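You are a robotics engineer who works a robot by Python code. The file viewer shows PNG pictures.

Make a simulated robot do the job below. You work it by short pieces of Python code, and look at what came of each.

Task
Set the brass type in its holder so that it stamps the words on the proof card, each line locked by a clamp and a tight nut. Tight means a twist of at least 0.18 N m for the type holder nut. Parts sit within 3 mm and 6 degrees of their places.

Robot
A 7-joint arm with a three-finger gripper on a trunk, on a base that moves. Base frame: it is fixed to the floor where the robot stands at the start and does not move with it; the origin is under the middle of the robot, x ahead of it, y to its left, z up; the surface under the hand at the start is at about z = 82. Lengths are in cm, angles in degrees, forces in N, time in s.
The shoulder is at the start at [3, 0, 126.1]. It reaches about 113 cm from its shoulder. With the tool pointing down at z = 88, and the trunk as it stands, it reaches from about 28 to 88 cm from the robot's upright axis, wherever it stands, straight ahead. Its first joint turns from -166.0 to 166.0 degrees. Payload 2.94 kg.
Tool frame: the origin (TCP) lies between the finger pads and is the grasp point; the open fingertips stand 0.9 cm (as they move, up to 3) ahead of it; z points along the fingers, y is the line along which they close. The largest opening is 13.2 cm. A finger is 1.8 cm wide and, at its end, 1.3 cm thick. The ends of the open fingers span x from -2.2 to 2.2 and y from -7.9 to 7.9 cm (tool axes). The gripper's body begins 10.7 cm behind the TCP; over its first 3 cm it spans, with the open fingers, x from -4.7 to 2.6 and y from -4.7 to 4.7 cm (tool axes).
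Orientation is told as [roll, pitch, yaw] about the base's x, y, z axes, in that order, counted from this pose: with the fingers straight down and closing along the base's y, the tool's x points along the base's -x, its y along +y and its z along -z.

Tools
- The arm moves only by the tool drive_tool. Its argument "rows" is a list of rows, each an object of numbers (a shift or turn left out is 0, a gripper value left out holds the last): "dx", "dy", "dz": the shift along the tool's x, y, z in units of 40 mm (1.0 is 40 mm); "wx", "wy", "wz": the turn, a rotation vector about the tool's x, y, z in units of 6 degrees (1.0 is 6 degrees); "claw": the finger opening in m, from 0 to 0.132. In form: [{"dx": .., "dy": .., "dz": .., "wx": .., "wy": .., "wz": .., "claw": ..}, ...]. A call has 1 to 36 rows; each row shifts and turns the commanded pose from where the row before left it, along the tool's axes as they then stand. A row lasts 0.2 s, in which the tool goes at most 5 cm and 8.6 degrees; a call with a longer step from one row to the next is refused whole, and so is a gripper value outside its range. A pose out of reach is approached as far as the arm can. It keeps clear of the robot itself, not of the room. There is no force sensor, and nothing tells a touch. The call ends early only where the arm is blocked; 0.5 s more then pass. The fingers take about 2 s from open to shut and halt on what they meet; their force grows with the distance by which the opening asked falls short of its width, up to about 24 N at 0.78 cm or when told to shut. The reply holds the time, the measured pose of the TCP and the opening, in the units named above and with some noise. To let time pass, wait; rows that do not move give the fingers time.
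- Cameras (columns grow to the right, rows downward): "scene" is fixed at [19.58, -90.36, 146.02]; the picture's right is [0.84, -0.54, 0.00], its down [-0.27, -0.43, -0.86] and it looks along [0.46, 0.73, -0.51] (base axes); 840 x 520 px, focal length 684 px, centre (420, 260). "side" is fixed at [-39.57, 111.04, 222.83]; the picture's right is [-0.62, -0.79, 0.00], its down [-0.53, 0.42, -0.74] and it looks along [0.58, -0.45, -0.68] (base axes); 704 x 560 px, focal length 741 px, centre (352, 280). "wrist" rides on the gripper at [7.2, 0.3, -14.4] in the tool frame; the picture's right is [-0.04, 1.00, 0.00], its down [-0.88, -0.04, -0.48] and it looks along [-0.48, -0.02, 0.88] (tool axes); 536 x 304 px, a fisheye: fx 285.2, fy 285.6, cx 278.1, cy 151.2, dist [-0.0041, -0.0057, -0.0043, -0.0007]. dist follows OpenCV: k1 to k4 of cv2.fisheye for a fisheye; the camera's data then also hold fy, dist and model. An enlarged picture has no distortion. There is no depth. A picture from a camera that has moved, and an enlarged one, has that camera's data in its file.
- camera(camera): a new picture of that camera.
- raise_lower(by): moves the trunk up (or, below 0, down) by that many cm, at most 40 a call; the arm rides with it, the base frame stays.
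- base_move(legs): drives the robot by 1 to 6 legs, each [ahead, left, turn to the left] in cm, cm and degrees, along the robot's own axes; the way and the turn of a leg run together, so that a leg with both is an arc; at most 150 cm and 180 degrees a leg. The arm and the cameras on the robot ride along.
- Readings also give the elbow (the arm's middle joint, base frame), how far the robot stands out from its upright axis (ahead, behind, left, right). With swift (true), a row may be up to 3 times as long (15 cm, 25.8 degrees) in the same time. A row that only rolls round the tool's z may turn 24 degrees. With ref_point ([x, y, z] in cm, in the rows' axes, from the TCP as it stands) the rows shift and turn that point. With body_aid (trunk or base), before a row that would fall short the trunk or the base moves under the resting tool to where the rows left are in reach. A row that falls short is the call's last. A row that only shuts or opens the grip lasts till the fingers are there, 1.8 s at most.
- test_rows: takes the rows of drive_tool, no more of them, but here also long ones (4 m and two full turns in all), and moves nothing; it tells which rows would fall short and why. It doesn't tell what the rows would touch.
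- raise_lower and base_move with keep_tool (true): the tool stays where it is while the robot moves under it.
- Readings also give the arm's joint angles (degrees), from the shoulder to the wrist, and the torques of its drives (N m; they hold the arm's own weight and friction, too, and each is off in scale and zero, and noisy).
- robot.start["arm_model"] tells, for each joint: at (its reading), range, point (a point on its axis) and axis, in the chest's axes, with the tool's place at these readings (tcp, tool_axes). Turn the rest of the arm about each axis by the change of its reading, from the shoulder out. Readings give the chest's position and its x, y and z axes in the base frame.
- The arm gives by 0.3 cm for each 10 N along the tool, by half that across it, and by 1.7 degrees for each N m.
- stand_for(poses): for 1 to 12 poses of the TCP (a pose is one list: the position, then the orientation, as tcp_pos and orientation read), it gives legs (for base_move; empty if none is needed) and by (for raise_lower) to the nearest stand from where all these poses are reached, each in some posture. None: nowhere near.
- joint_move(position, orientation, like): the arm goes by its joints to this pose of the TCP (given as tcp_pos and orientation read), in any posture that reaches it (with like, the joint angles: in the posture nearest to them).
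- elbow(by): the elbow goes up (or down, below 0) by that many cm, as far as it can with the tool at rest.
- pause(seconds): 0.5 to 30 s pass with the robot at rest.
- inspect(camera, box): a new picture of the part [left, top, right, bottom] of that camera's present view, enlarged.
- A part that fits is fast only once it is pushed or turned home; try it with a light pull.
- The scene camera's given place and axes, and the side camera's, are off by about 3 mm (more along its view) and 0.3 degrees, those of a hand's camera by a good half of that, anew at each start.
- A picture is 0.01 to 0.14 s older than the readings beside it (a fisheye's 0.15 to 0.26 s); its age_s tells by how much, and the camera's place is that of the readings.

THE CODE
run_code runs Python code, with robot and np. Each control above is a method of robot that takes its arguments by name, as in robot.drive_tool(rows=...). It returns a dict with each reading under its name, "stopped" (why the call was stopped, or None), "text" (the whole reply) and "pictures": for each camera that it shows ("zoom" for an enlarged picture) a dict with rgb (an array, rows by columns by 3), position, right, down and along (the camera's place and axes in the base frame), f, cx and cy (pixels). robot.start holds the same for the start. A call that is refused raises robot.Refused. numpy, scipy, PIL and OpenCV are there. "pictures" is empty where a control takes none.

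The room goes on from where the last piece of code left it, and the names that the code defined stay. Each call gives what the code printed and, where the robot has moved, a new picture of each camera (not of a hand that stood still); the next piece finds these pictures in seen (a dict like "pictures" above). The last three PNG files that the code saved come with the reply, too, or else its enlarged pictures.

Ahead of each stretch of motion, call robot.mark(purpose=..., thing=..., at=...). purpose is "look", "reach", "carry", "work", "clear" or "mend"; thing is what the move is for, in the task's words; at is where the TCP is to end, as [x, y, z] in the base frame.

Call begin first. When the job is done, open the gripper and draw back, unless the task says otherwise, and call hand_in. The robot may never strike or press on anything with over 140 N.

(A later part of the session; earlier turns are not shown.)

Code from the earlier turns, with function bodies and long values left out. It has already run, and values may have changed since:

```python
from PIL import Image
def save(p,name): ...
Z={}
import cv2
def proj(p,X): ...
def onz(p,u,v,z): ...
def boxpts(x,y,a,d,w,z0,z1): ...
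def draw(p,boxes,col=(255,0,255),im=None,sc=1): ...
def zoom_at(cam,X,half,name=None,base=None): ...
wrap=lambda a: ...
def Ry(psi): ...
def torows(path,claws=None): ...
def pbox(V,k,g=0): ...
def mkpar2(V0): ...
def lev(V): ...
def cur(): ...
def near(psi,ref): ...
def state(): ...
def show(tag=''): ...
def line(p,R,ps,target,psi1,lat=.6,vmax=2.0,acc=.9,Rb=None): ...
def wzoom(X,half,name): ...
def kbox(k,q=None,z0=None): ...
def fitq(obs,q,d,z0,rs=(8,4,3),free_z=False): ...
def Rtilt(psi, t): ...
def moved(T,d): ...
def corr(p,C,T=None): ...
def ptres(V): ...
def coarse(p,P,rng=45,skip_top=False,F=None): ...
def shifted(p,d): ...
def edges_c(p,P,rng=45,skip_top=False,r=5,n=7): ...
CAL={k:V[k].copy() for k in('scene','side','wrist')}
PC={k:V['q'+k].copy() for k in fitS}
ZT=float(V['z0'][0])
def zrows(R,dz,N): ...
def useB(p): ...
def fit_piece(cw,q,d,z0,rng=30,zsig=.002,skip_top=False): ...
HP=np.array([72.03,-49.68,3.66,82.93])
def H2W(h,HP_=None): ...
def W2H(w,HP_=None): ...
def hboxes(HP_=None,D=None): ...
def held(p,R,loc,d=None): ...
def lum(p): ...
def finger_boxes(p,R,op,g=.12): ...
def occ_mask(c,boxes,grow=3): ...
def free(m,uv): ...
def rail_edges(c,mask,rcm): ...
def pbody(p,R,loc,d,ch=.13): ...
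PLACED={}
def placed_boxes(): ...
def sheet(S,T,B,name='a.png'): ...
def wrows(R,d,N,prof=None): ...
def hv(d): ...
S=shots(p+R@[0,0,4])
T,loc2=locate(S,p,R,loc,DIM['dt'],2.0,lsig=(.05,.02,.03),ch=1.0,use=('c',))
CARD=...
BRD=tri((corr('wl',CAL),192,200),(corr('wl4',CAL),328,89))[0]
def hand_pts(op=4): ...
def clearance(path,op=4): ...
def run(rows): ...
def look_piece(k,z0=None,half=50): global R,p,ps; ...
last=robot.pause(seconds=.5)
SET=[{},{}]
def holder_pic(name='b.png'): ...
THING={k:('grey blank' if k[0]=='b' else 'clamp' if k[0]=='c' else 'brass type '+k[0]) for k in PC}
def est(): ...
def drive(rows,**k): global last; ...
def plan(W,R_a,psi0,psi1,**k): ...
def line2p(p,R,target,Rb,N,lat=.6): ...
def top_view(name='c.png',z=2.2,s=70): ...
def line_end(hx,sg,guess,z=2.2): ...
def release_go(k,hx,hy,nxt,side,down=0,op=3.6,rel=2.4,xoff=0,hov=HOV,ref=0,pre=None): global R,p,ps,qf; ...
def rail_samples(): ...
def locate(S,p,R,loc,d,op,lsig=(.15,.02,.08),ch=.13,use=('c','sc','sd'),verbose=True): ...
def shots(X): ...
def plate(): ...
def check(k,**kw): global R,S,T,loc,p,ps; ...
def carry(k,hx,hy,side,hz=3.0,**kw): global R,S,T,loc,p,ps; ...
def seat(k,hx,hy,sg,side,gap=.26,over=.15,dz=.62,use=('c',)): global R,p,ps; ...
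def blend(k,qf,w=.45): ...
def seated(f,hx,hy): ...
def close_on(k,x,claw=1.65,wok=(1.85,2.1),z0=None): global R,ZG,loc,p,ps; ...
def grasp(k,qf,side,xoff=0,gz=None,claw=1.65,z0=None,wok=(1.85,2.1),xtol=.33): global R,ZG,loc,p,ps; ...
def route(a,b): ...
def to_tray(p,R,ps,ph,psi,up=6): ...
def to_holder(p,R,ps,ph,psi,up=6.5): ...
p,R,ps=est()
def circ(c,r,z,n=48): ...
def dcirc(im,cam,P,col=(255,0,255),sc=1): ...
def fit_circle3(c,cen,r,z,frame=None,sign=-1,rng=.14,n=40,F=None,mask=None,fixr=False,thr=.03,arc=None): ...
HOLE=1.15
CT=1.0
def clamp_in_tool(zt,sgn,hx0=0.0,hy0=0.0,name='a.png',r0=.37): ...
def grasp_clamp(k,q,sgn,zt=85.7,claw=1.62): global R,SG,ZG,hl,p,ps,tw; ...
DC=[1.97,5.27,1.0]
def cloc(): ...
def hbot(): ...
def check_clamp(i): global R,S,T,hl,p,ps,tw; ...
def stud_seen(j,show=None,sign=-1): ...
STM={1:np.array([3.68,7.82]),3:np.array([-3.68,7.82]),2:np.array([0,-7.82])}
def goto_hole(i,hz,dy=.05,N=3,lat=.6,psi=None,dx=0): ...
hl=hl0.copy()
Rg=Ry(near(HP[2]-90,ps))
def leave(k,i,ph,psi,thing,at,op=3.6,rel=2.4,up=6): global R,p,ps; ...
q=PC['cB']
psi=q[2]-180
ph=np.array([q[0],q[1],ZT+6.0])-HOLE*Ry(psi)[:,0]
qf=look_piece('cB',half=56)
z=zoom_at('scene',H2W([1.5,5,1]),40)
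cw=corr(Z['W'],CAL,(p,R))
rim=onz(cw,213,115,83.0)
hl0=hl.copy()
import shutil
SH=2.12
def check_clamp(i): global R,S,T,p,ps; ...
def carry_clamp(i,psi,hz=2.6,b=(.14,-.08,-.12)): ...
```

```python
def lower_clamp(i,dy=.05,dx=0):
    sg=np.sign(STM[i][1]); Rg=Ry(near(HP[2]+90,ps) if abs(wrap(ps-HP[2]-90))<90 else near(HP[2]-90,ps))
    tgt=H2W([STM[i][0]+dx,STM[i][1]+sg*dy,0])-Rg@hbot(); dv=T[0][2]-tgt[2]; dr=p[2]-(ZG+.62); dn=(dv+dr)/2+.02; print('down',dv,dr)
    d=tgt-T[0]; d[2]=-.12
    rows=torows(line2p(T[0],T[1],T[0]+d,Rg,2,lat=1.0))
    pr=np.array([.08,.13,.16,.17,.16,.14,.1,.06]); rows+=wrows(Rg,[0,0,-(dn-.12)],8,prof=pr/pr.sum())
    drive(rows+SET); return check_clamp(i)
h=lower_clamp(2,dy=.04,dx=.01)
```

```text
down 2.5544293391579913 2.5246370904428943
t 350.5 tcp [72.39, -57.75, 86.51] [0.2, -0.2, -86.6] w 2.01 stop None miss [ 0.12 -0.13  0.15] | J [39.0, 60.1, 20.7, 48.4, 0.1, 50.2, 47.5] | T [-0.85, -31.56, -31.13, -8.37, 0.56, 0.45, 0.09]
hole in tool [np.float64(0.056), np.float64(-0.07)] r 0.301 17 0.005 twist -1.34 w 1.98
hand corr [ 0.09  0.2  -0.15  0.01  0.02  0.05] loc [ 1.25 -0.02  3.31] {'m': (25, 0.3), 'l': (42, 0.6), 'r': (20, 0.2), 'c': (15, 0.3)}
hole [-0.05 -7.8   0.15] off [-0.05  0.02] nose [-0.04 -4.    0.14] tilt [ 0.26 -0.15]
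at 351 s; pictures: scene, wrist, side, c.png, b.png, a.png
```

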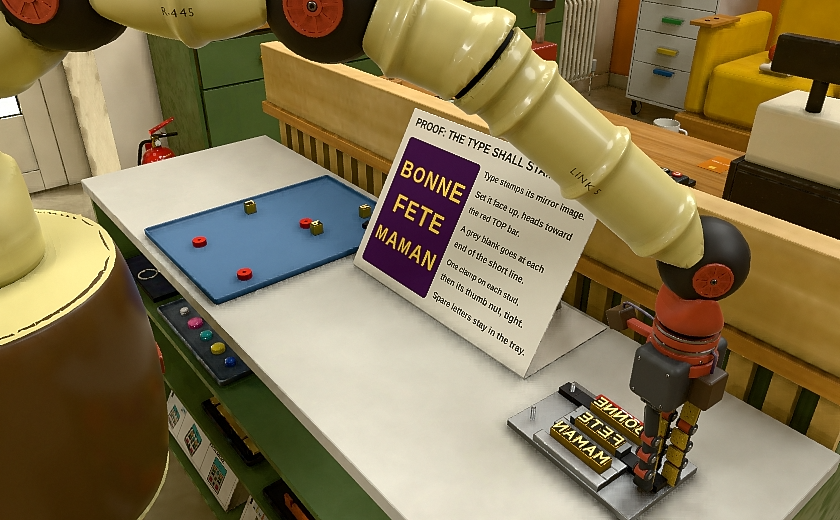

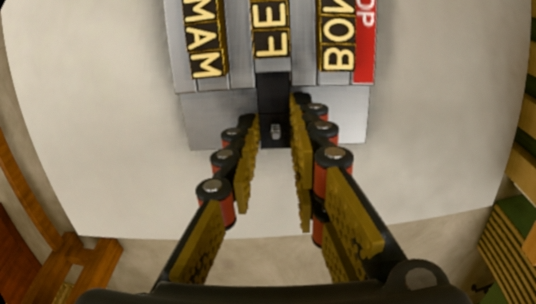

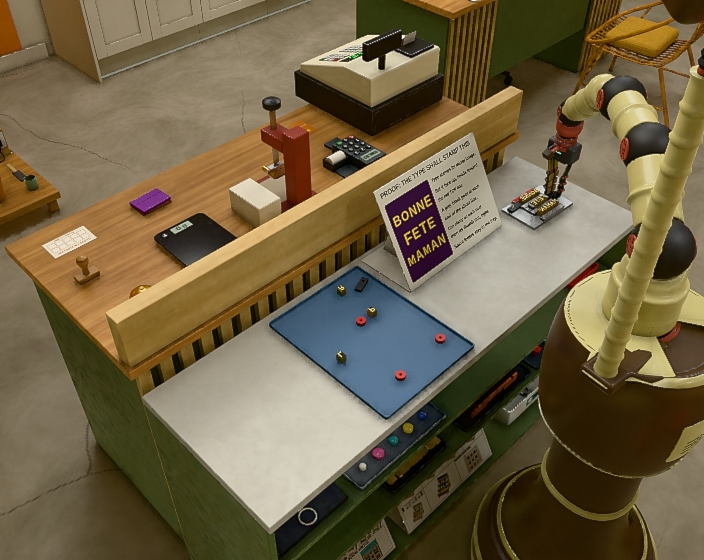

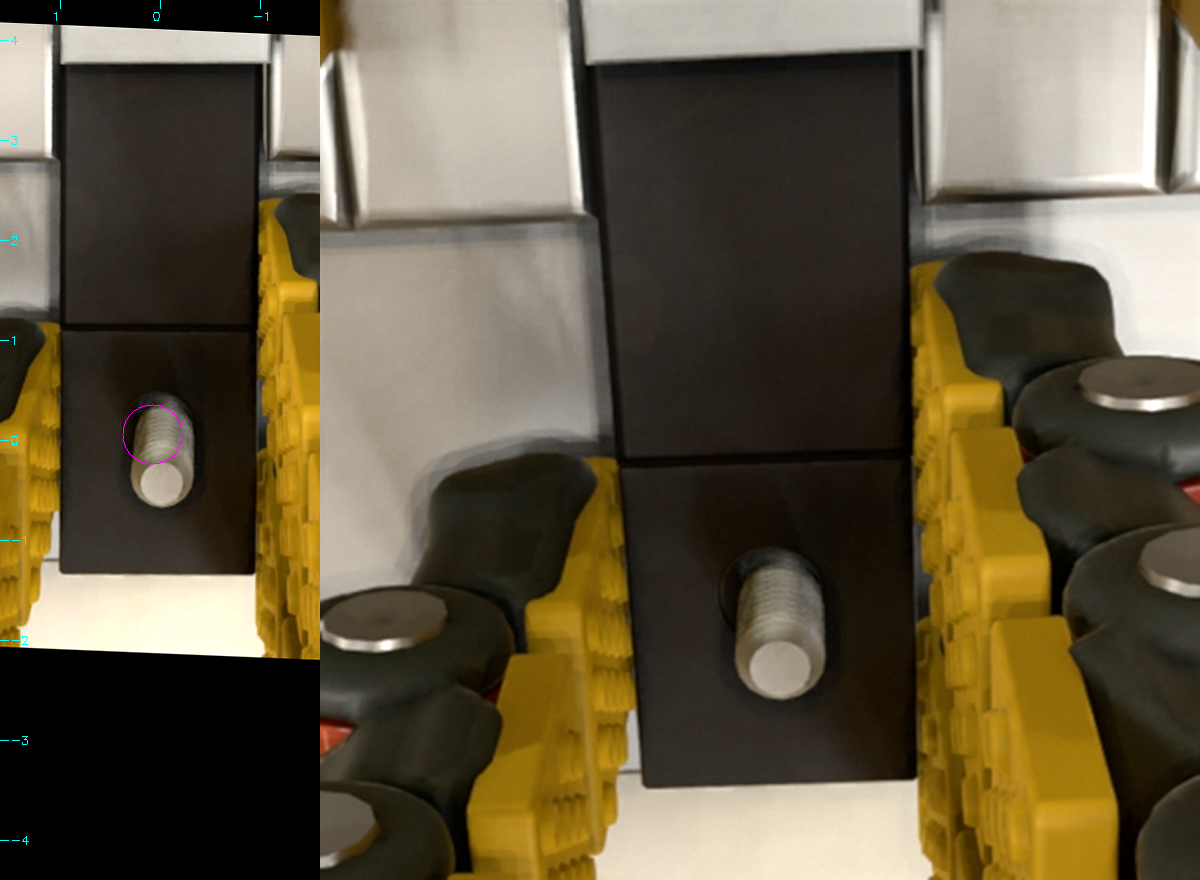

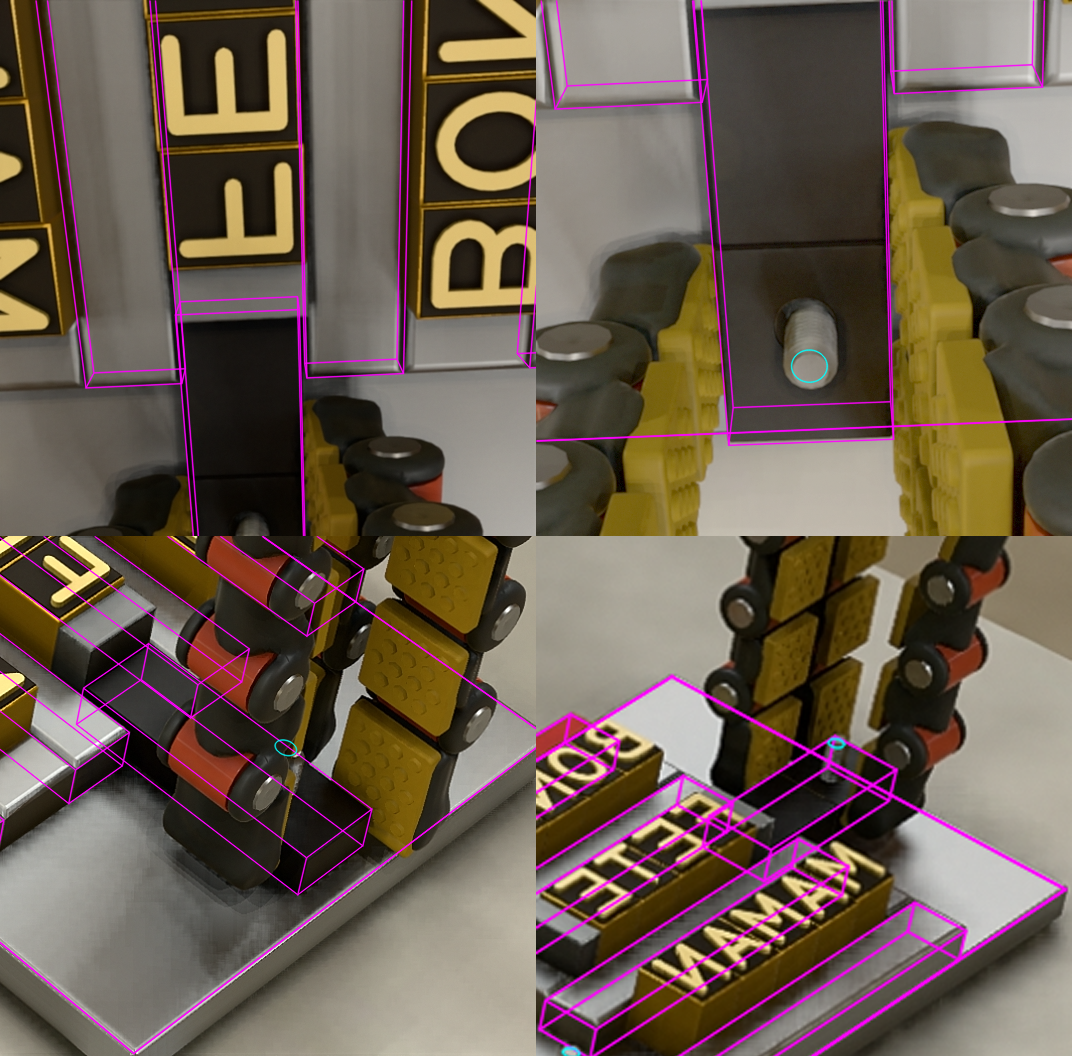

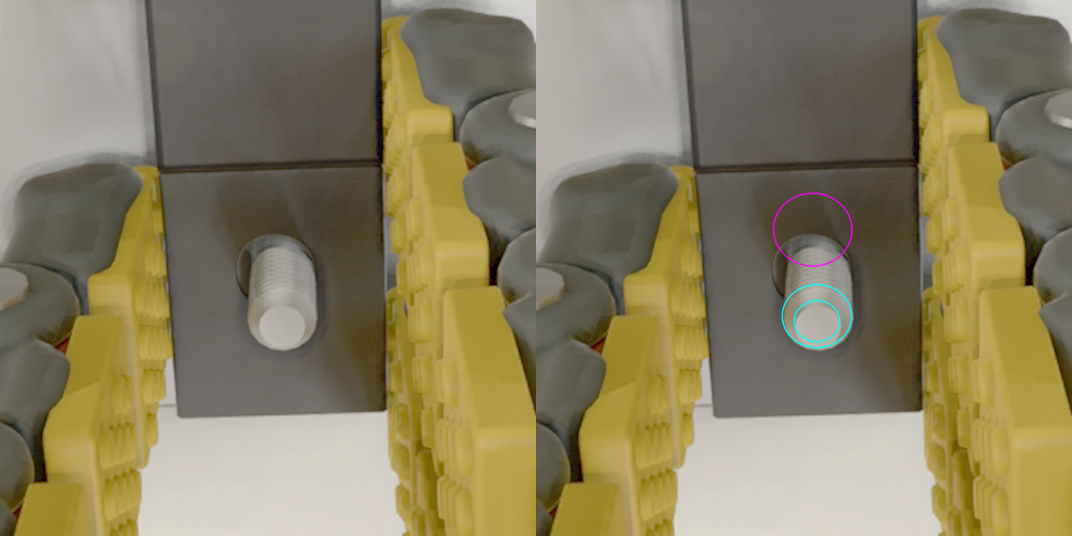

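```python
q=PC['cC']; psi=q[2]-180; ph=np.array([q[0],q[1],ZT+6.0])-HOLE*Ry(psi)[:,0]; print(ph,psi,CARD,BRD)
for zz in(85.7,88.4,92): print(zz,clearance([(np.r_[ph[:2],zz],Ry(psi))],3.6))
def route(a,b):
    z=max(a[2],b[2])+1; xat=lambda A,B,y: A[0]+(B[0]-A[0])*(y-A[1])/(B[1]-A[1]); W=[]; B=b
    w2=np.array([65,-34,z]); w1=np.array([60,4,z]) if not(a[0]>70 and a[1]<20) else np.array([56,13,z])
    need2=xat(w1 if xat(a,b,4)>61 else a,b,-34)>68
    if need2: B=w2
    if xat(a,B,4)>61: W.append(w1)
    if need2: W.append(w2)
    return W
path=to_tray(p,R,ps,ph,psi); print(len(path),clearance(path,3.6)); print([ (np.round(it[0],0).tolist(),clearance([it],3.6)[0]) for it in path[::2]])
ims=[]
for cam in('scene','side'):
    z=zoom_at(cam,np.array([77,10,96]),110 if cam=='scene' else 75); c=corr(z,CAL); im=np.array(z['rgb']).copy(); dcirc(im,c,CARD); ims.append(im[:520])
Image.fromarray(np.hstack(ims)).save('a.png')
```

```text
[78.05 15.28 88.43] -61.100690619477874 [[ 67.51   6.98  82.22]
 [ 72.89 -34.51  82.06]
 [ 87.62 -32.65 108.26]
 [ 82.27   8.87 108.38]] [ 81.66  81.72 105.7 ]
85.7 (1.5, 5.7)
88.4 (1.8, 5.7)
92 (1.6, 5.7)
28 (1.5, 5.7)
[([72.0, -58.0, 87.0], 16.2), ([72.0, -58.0, 89.0], 17.0), ([72.0, -54.0, 92.0], 16.1), ([70.0, -46.0, 93.0], 9.9), ([67.0, -37.0, 93.0], 5.7), ([65.0, -27.0, 93.0], 6.5), ([63.0, -18.0, 93.0], 7.3), ([61.0, -9.0, 93.0], 8.1), ([59.0, -0.0, 93.0], 8.6), ([60.0, 8.0, 93.0], 7.5), ([63.0, 13.0, 93.0], 6.7), ([68.0, 14.0, 93.0], 5.4), ([76.0, 15.0, 92.0], 2.8), ([78.0, 15.0, 89.0], 1.7)]
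at 351 s; pictures: a.png
```

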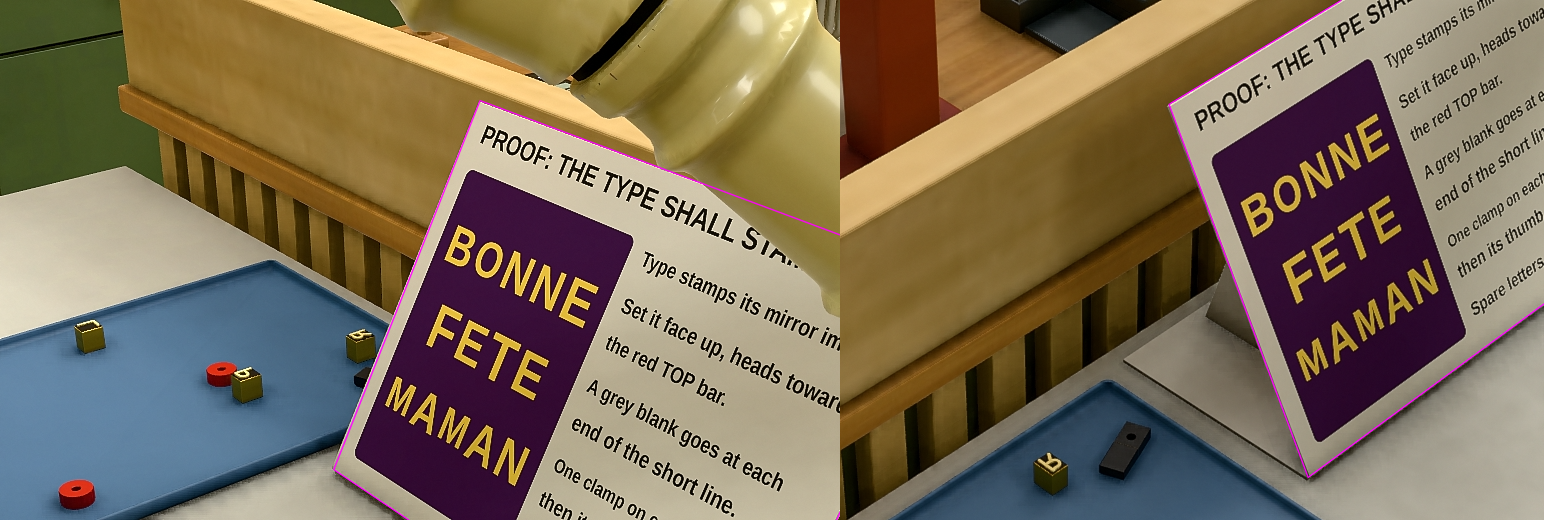

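```python
ims=[]
for cam,hh in(('scene',130),('side',62)):
    z=zoom_at(cam,p+[0,0,15],hh); c=corr(z,CAL); im=np.array(z['rgb']).copy()
    B=[T[0]+boxpts(0,0,0,5.2,9.4,-10.7,-17.5)@T[1].T,T[0]+boxpts(-3.6,0,0,2.2,4.6,-11,-16)@T[1].T]; im=draw(c,B,im=im)
    for x,y,zz,r in hand_pts(2)[-3:]:
        X=T[0]+T[1]@[x,y,zz]; uv=proj(c,X)[0]; cv2.circle(im,(int(uv[0]),int(uv[1])),int(r*c['f']/np.linalg.norm(X-c['position'])),(0,255,255),1)
    ims.append(im[:520])
Image.fromarray(np.hstack(ims)).save('a.png')
Hs=hand_pts(3.6); X=np.r_[ph[:2],85.7]+Hs[:,:3]@Ry(psi).T
e=CARD[3]-CARD[0]; t=np.clip((X-CARD[0])@e/(e@e),0,1); d=np.linalg.norm(X-CARD[0]-t[:,None]*e,axis=1)-Hs[:,3]
for j in np.argsort(d)[:6]: print(Hs[j],d[j].round(2))
# dense check of the rear box
g=np.array([(x,y,zz) for x in np.linspace(-4.7,-2.6,4) for y in np.linspace(-2.6,2.6,7) for zz in np.linspace(-10.7,-17,12)]+[(x,y,zz) for x in(-2.6,2.6) for y in np.linspace(-4.7,4.7,9) for zz in np.linspace(-10.7,-17.5,12)])
for zt in(85.7,88.4,91):
    X=np.r_[ph[:2],zt]+g@Ry(psi).T; t=np.clip((X-CARD[0])@e/(e@e),0,1); d=np.linalg.norm(X-CARD[0]-t[:,None]*e,axis=1); print(zt,d.min().round(2),g[d.argmin()])
```

```text
[ -4.7  -2.3 -16.    0.2] 1.48
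[ -2.6  -4.7 -10.7   0.2] 2.54
[ -4.7  -2.3 -11.    0.2] 2.8
[  0.    0.  -20.    4.2] 2.88
[ -2.6  -4.7 -14.    0.2] 2.98
[  0.    0.  -26.8   5.5] 3.21
85.7 1.57 [ -4.7   -2.6  -15.28]
88.4 1.57 [ -4.7   -2.6  -12.99]
91 1.58 [ -4.7  -2.6 -10.7]
at 351 s; pictures: a.png
```

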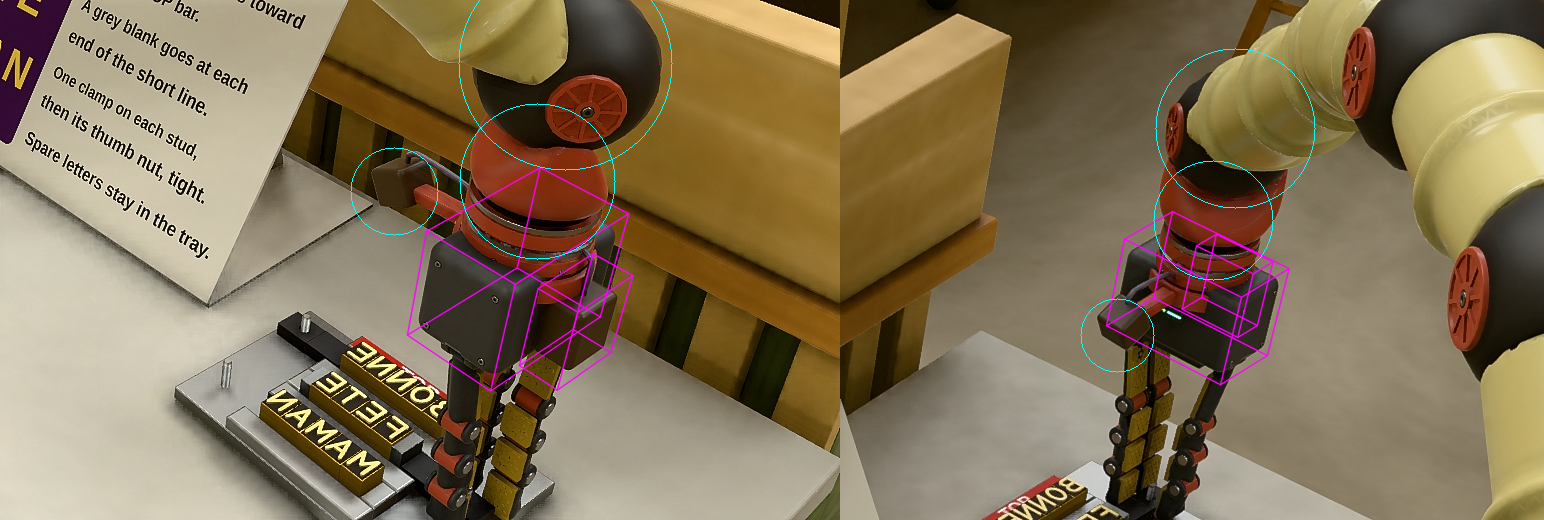

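```python
leave('cB',2,ph,psi,'clamp',[ph[0],ph[1],85.7])
qf=look_piece('cC',half=56)
z=zoom_at('scene',H2W([0,-5,1]),40); z2=zoom_at('side',p+[0,0,8],70); Image.fromarray(np.hstack([z['rgb'],z2['rgb'][:520]])).save('b.png')
```

```text
t 351.5 tcp [72.34, -57.72, 86.48] [0.1, -0.1, -86.6] w 2.38 stop None miss [-0.05  0.03 -0.03] | J [39.0, 60.2, 20.7, 48.3, 0.1, 50.3, 47.4] | T [1.45, -32.98, -33.24, -9.22, 0.28, -0.09, -0.02]
28 clear (1.5, 5.7)
t 358.3 tcp [77.93, 15.2, 88.48] [0.1, -0.1, -61.1] w 3.61 stop None miss [-0.11 -0.09  0.07] | J [-20.2, 45.8, 28.8, 63.2, -0.1, 41.8, 81.5] | T [1.26, -30.15, -31.29, -8.36, 0.17, -0.4, 0.11]
[77.93 15.23 88.49] [78.05 15.28 88.43] -61.13796461148726 [ 0.11 -0.07]
cC fit [ 77.48  16.12 118.55] moved [-0.02 -0.17 -0.35] 66 0.69 in tool [1.01 0.03 6.06]
at 358 s; pictures: scene, wrist, side, a.png, b.png
```

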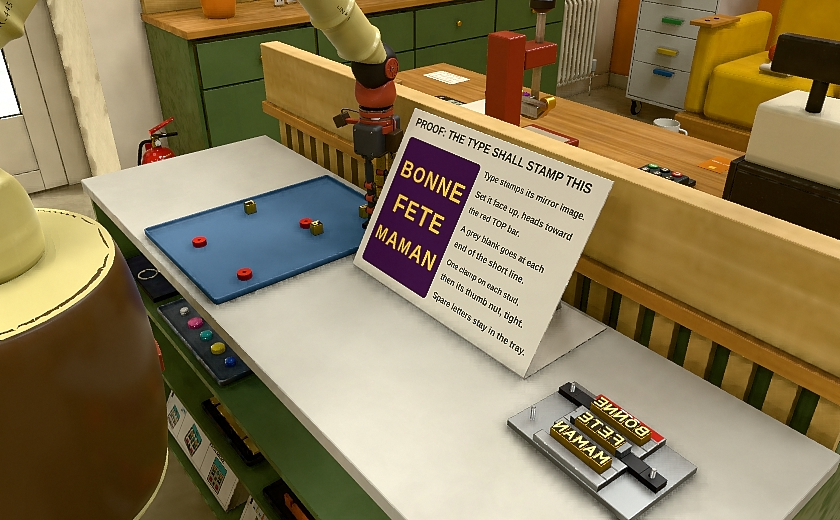

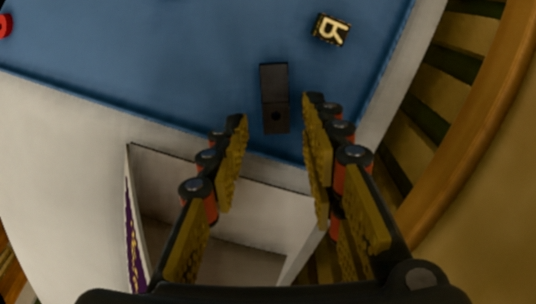

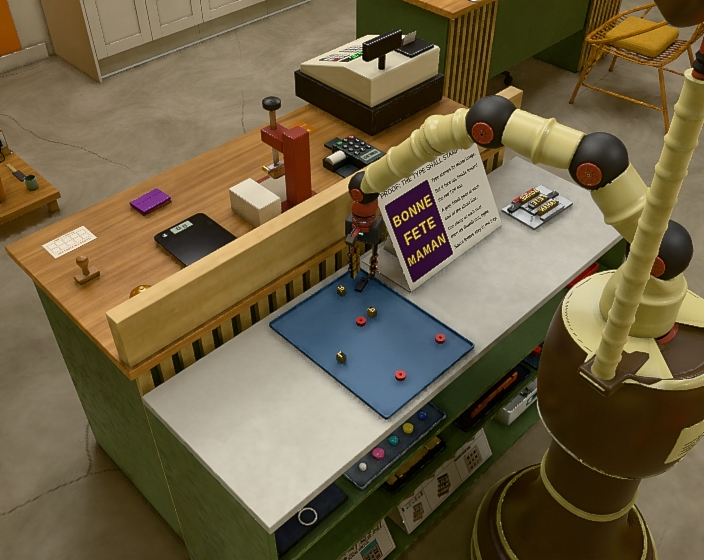

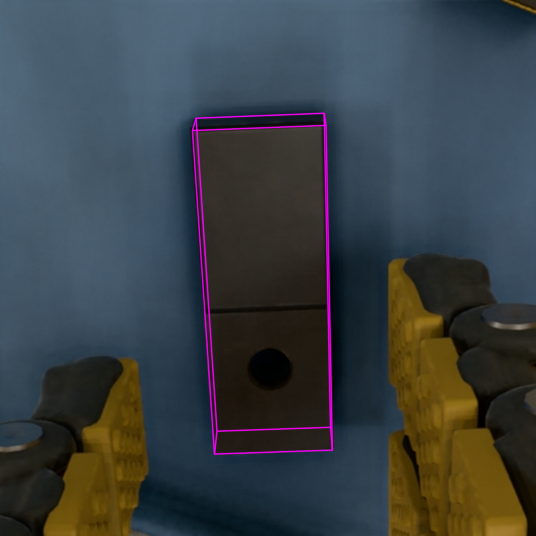

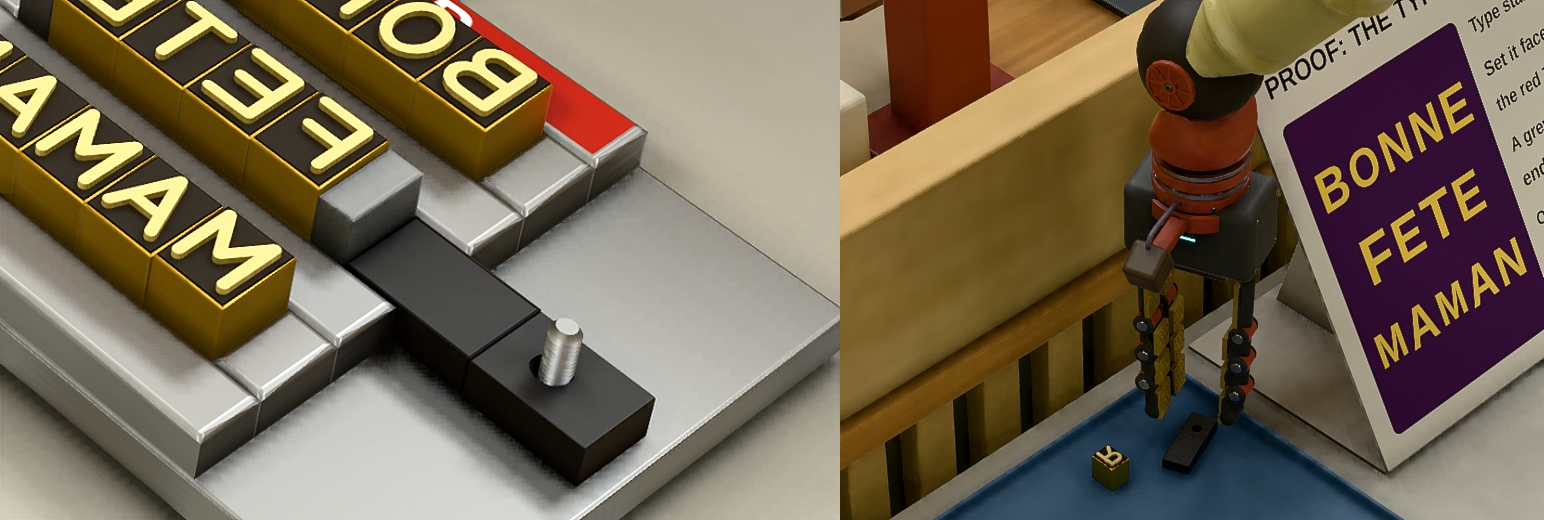

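```python
cw=corr(Z['W'],CAL,(p,R))
rim=[R.T@(onz(cw,u,v,83.0)-p) for u,v in((170,126),(250,151),(300,163),(360,112),(385,66))]; print(np.round(rim,1))
assert rim[1][0]<-2.4 and rim[0][0]<-.3 and rim[3][1]>4
grasp_clamp('cC',blend('cC',qf),+1); hl0=hl.copy()
def to_holder(p,R,ps,ph,psi,up=6.5,s0=3):
    a,b=p+[0,0,up],ph+[0,0,3.5]; M=route(a,b)
    return plan([p,a]+M+[b,ph],R,ps,psi,rad=[5]+[20]*len(M)+[5],s0=s0,s1=2)
def carry_clamp(i,psi,hz=2.6,b=(.14,-.08,-.12),s0=3):
    sg=np.sign(STM[i][1]); ph=H2W([STM[i][0],STM[i][1]+sg*.05,hz])-Ry(psi)@hbot()-np.array(b)
    path=to_holder(p,R,ps,ph,psi,s0=s0); cl=clearance(path,2); print(len(path),'clear',cl,[clearance([it],2)[0] for it in path]); assert min(cl)>1.25
    robot.mark(purpose='carry',thing='clamp',at=[float(v) for v in ph-[0,0,hz]])
    run(torows(path)+SET); return check_clamp(i)
assert abs(hl[0])<.35 and abs(tw)<1
h=carry_clamp(3,HP[2]+90,hz=2.65,b=(.12,-.08,-.12),s0=12)
```

```text
[[-0.6 -8.4  5.5]
 [-3.1 -2.2  5.5]
 [-4.4  1.7  5.5]
 [-0.1  6.3  5.5]
 [ 3.4  8.1  5.5]]
t 359.6 tcp [78.04, 15.17, 85.57] [0.0, -0.1, -61.1] w 3.61 stop None miss [ 0.   -0.   -0.12] | J [-20.1, 48.7, 29.0, 61.5, -0.1, 40.4, 81.5] | T [0.88, -30.58, -31.33, -7.34, -0.08, -0.29, 0.19]
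at [78.03 15.19 85.56] aim [78.03 15.2  85.7 ]
cC fit [ 77.46  16.39 118.78] moved [-0.02  0.18  0.23] 58 0.29 in tool [1.34 0.08 3.13]
t 360.6 tcp [78.02, 15.17, 85.56] [0.0, -0.2, -61.1] w 2.0 stop None miss [-0.02  0.   -0.01] | J [-20.1, 48.8, 29.0, 61.5, -0.2, 40.5, 81.5] | T [0.73, -30.84, -31.57, -7.64, 0.15, -0.29, 0.15]
hole in tool [np.float64(0.09), np.float64(-0.013)] r 0.358 40 0.006 twist -0.14 w 1.94
30 clear (1.4, 5.7) [1.4, 1.4, 1.8, 1.5, 3.2, 4.7, 5.7, 6.6, 7.3, 7.8, 8.2, 8.8, 9.3, 9.5, 9.7, 9.7, 9.6, 9.4, 9.2, 9.0, 8.7, 8.3, 8.0, 7.6, 7.3, 7.1, 7.9, 8.5, 8.1, 7.9]
t 367.7 tcp [67.76, -41.67, 88.9] [0.0, 0.0, 93.6] w 2.0 stop None miss [0.04 0.24 0.07] | J [30.5, 38.0, 33.2, 72.4, 0.1, 36.0, -124.1] | T [0.98, -27.9, -30.2, -6.99, -0.09, -0.21, 0.1]
hole in tool [np.float64(0.115), np.float64(-0.012)] r 0.377 29 0.002 twist -0.14 w 1.92
hand corr [ 0.14  0.04 -0.14  0.    0.   -0.01] loc [ 1.24 -0.01  3.12] {'m': (32, 0.6), 'l': (30, 0.2), 'r': (20, 0.5), 'c': (5, 1.8)}
hole [-3.62  8.2   2.73] off [0.06 0.38] nose [-3.63  4.4   2.73] tilt [-0.03 -0.  ]
at 368 s; pictures: scene, wrist, side, c.png, b.png, a.png
```

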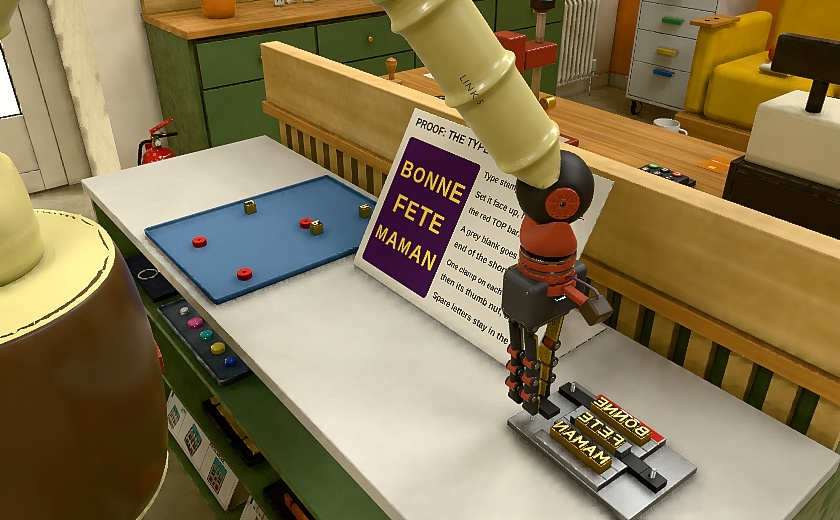

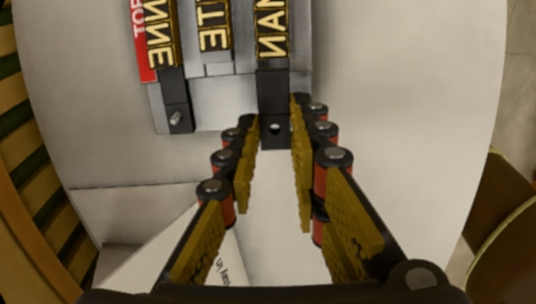

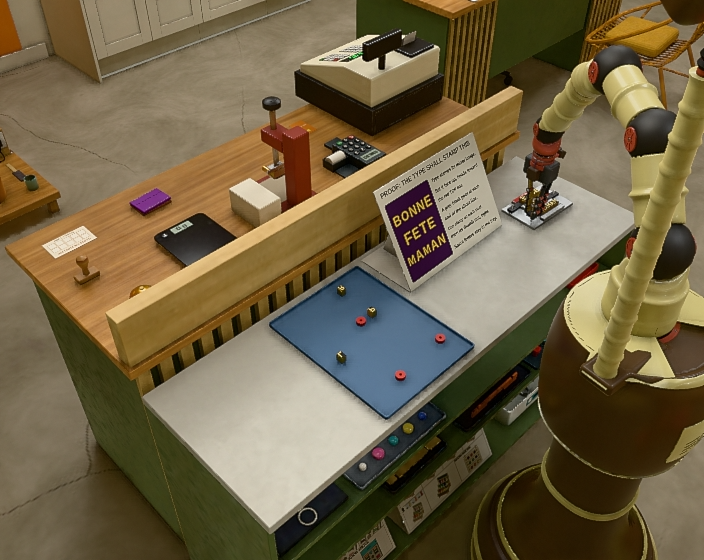

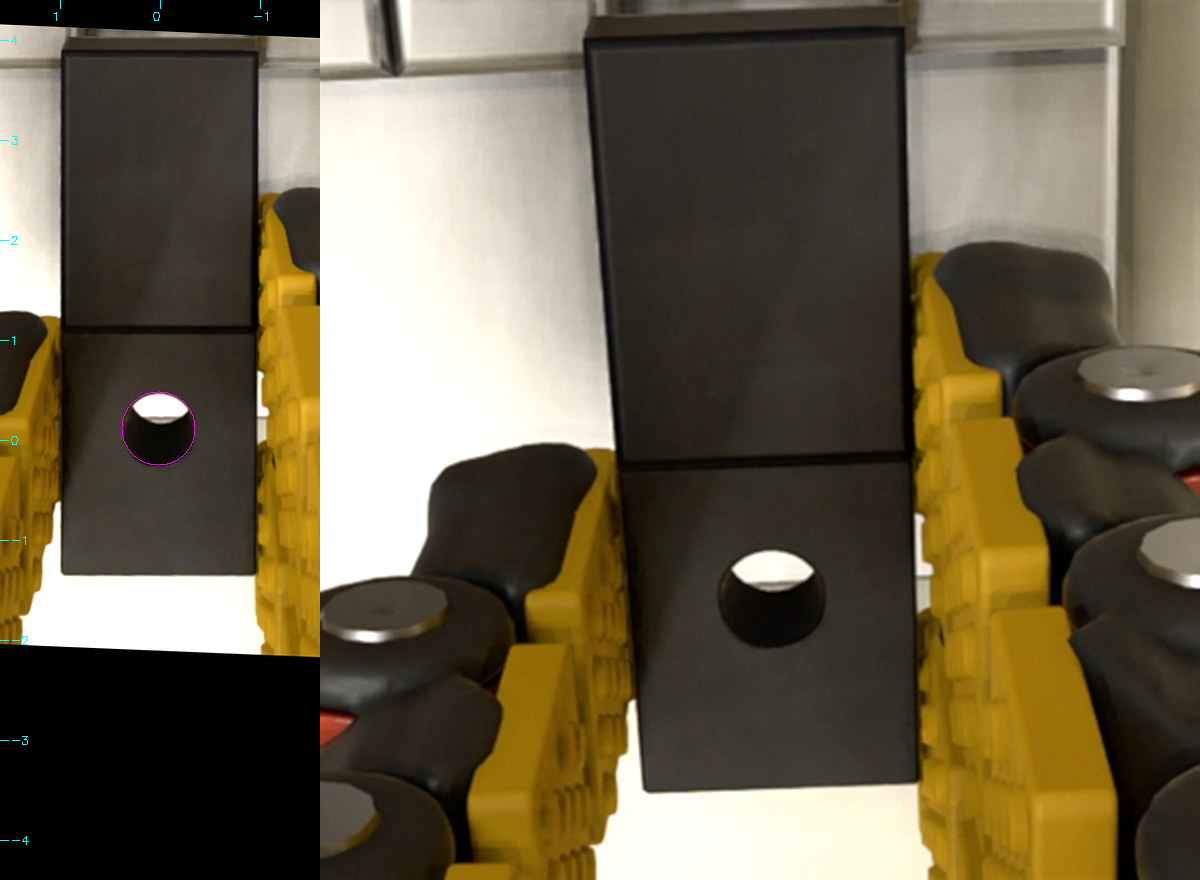

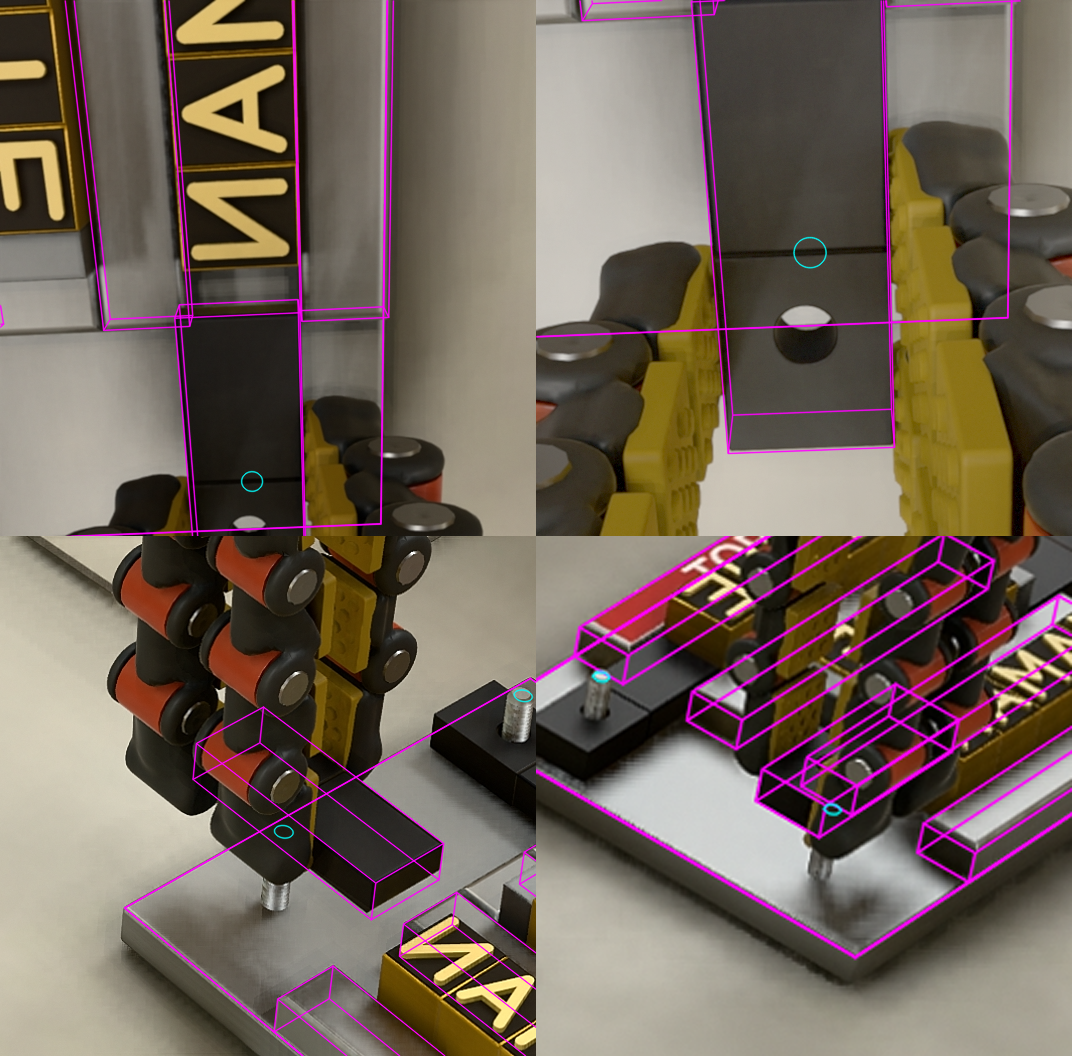

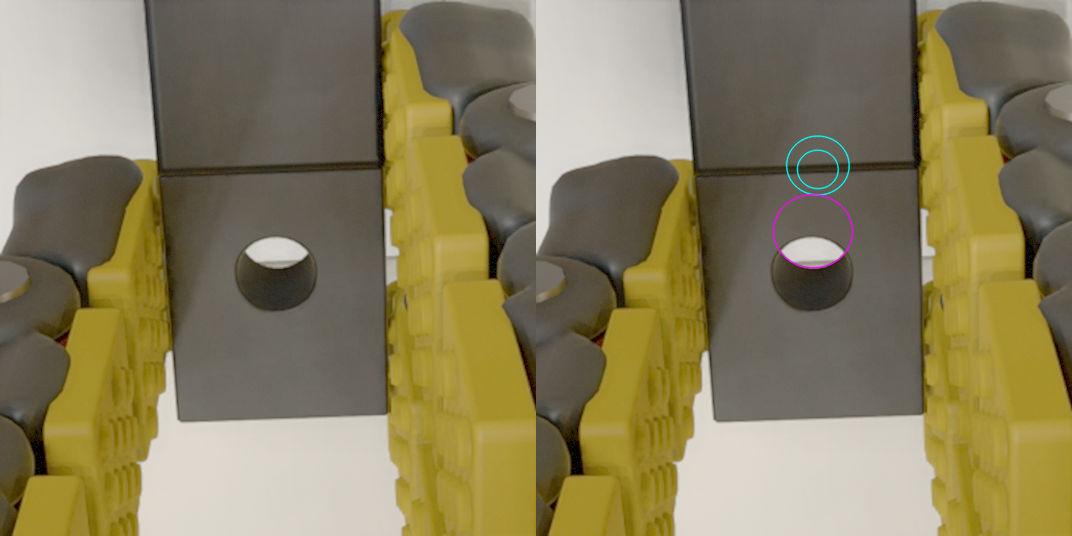

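```python
d=stud_seen(1); hl[0]=.105
drive(goto_hole(3,2.42,dy=.07+d[1]*.5)+SET); h=check_clamp(3); stud_seen(1)
```

```text
stud 1 seen at [3.68 7.89] diff [-0.    0.07] 0.199 40 0.001
t 368.8 tcp [67.64, -42.1, 88.69] [0.0, 0.0, 93.6] w 2.0 stop None miss [-0.08 -0.17  0.1 ] | J [30.8, 38.3, 33.2, 72.2, 0.1, 35.9, -124.4] | T [0.47, -27.89, -29.49, -7.1, 0.0, -0.12, 0.1]
hole in tool [np.float64(0.114), np.float64(-0.012)] r 0.377 29 0.002 twist -0.12 w 1.92
hand corr [ 0.26  0.21 -0.16  0.01 -0.    0.  ] loc [ 1.25 -0.01  3.12] {'m': (28, 0.4), 'l': (29, 0.3), 'r': (20, 0.6), 'c': (9, 1.4)}
hole [-3.68  7.96  2.51] off [0.   0.14] nose [-3.68  4.16  2.51] tilt [-0.04  0.02]
stud 1 seen at [3.68 7.9 ] diff [0.   0.08] 0.199 40 0.001
at 369 s; pictures: scene, wrist, side, c.png, b.png, a.png
```

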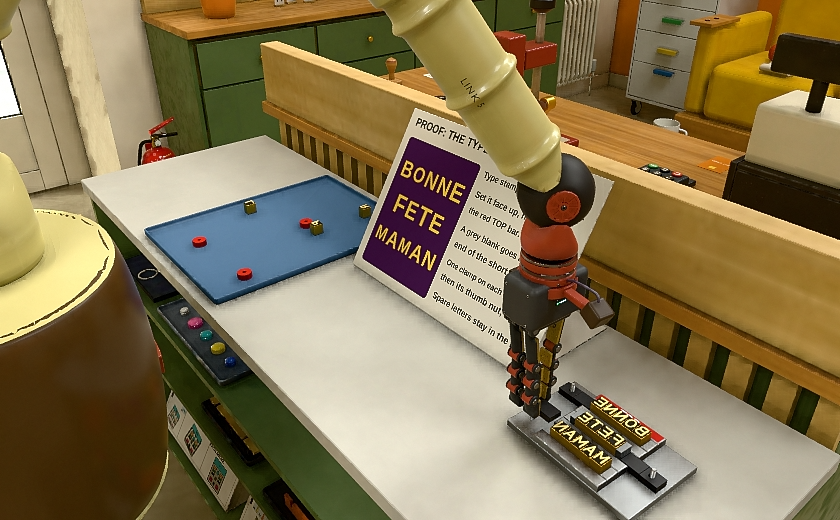

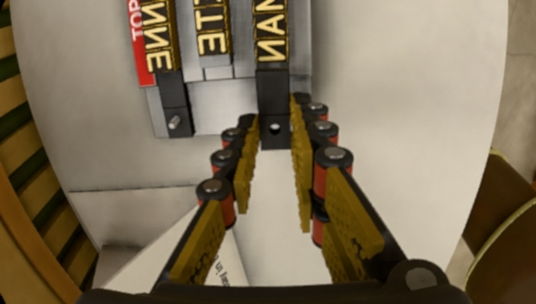

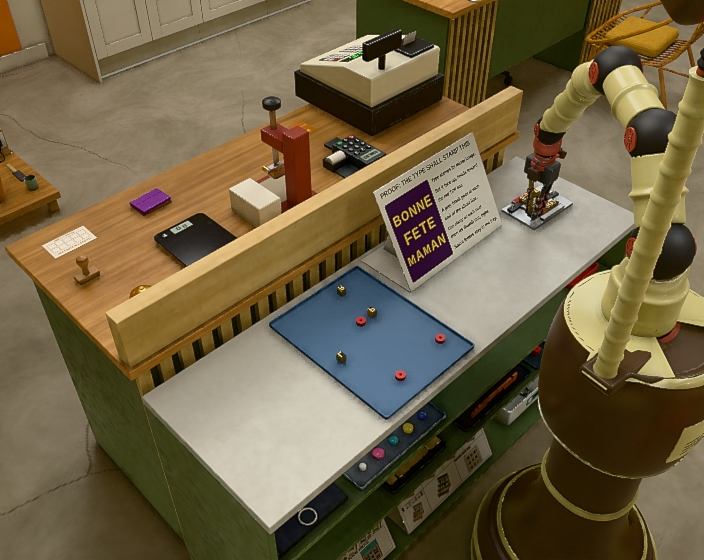

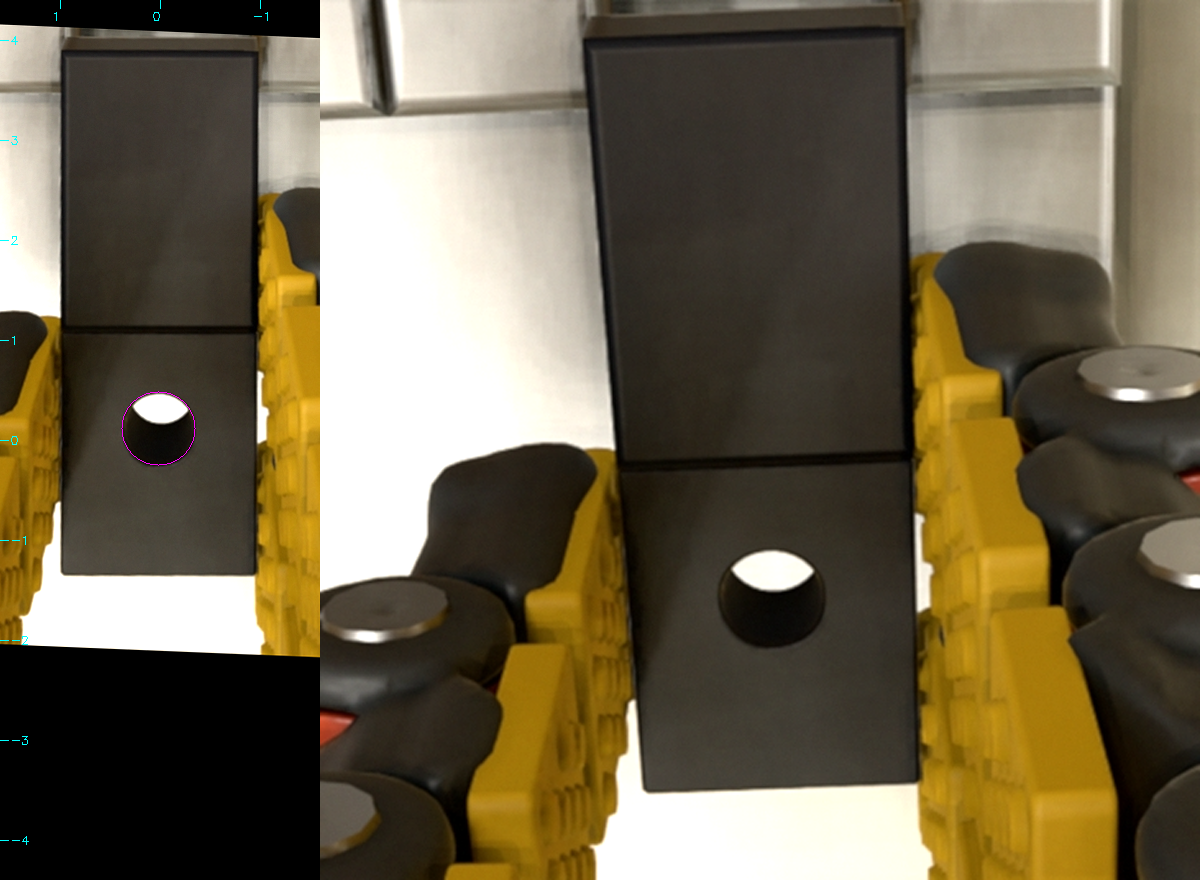

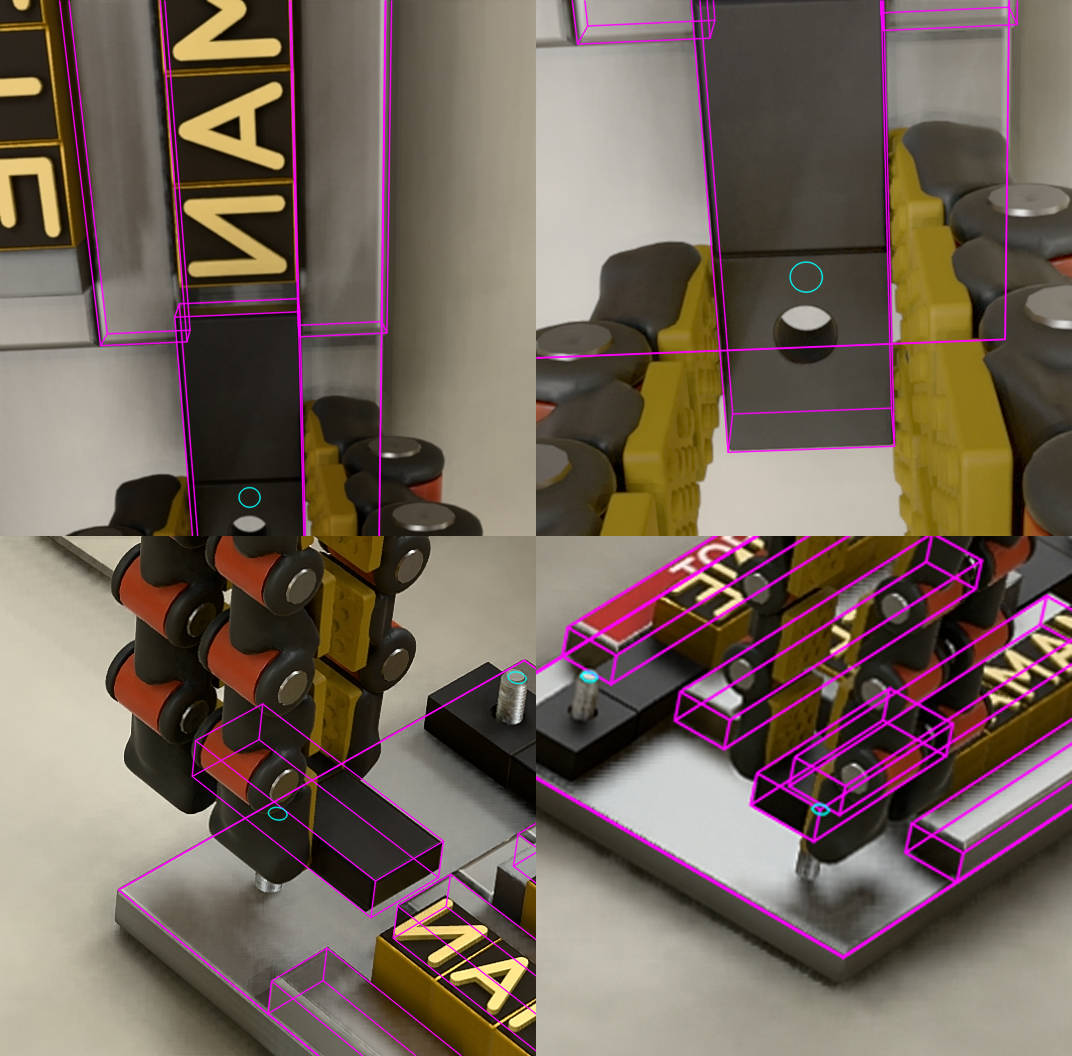

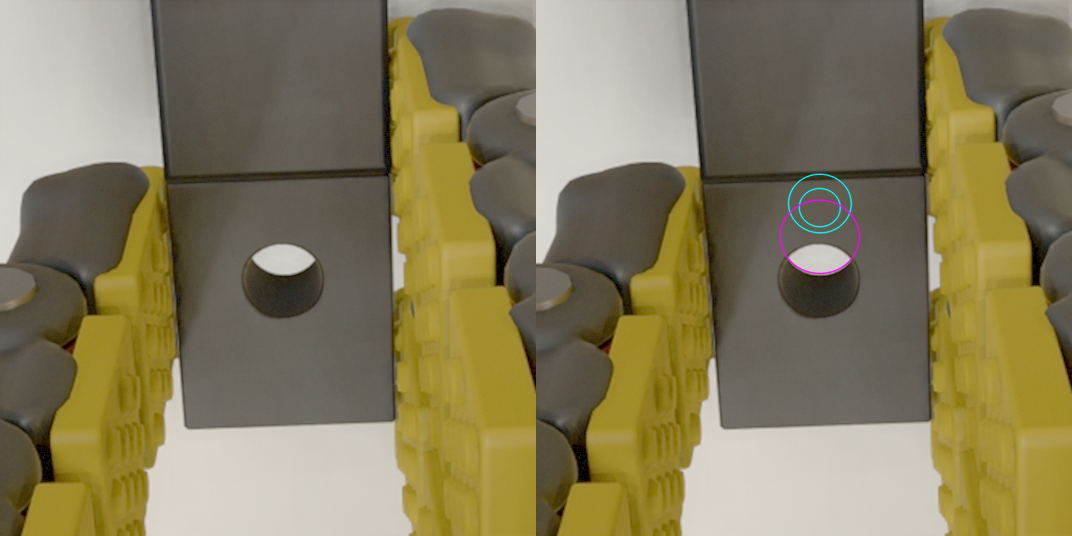

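```python
h=lower_clamp(3,dy=.08,dx=0)
```

```text
down 2.5123361580330936 2.549438909198898
t 371.3 tcp [67.7, -42.16, 86.3] [0.0, 0.0, 93.6] w 2.0 stop None miss [ 0.06 -0.    0.16] | J [30.9, 41.0, 33.5, 70.6, 0.1, 34.6, -124.5] | T [1.48, -25.55, -28.24, -6.44, -0.15, -0.57, 0.14]
hole in tool [np.float64(0.017), np.float64(0.105)] r 0.297 8 0.005 twist 2.11 w 1.93
hand corr [ 0.14  0.17 -0.11  0.01 -0.    0.02] loc [ 1.25 -0.01  3.12] {'m': (29, 0.4), 'l': (29, 0.2), 'r': (20, 0.4), 'c': (16, 0.6)}
hole [-3.68  7.88  0.1 ] off [0.   0.06] nose [-3.68  4.08  0.1 ] tilt [-0.03  0.04]
at 371 s; pictures: scene, wrist, side, c.png, b.png, a.png
```

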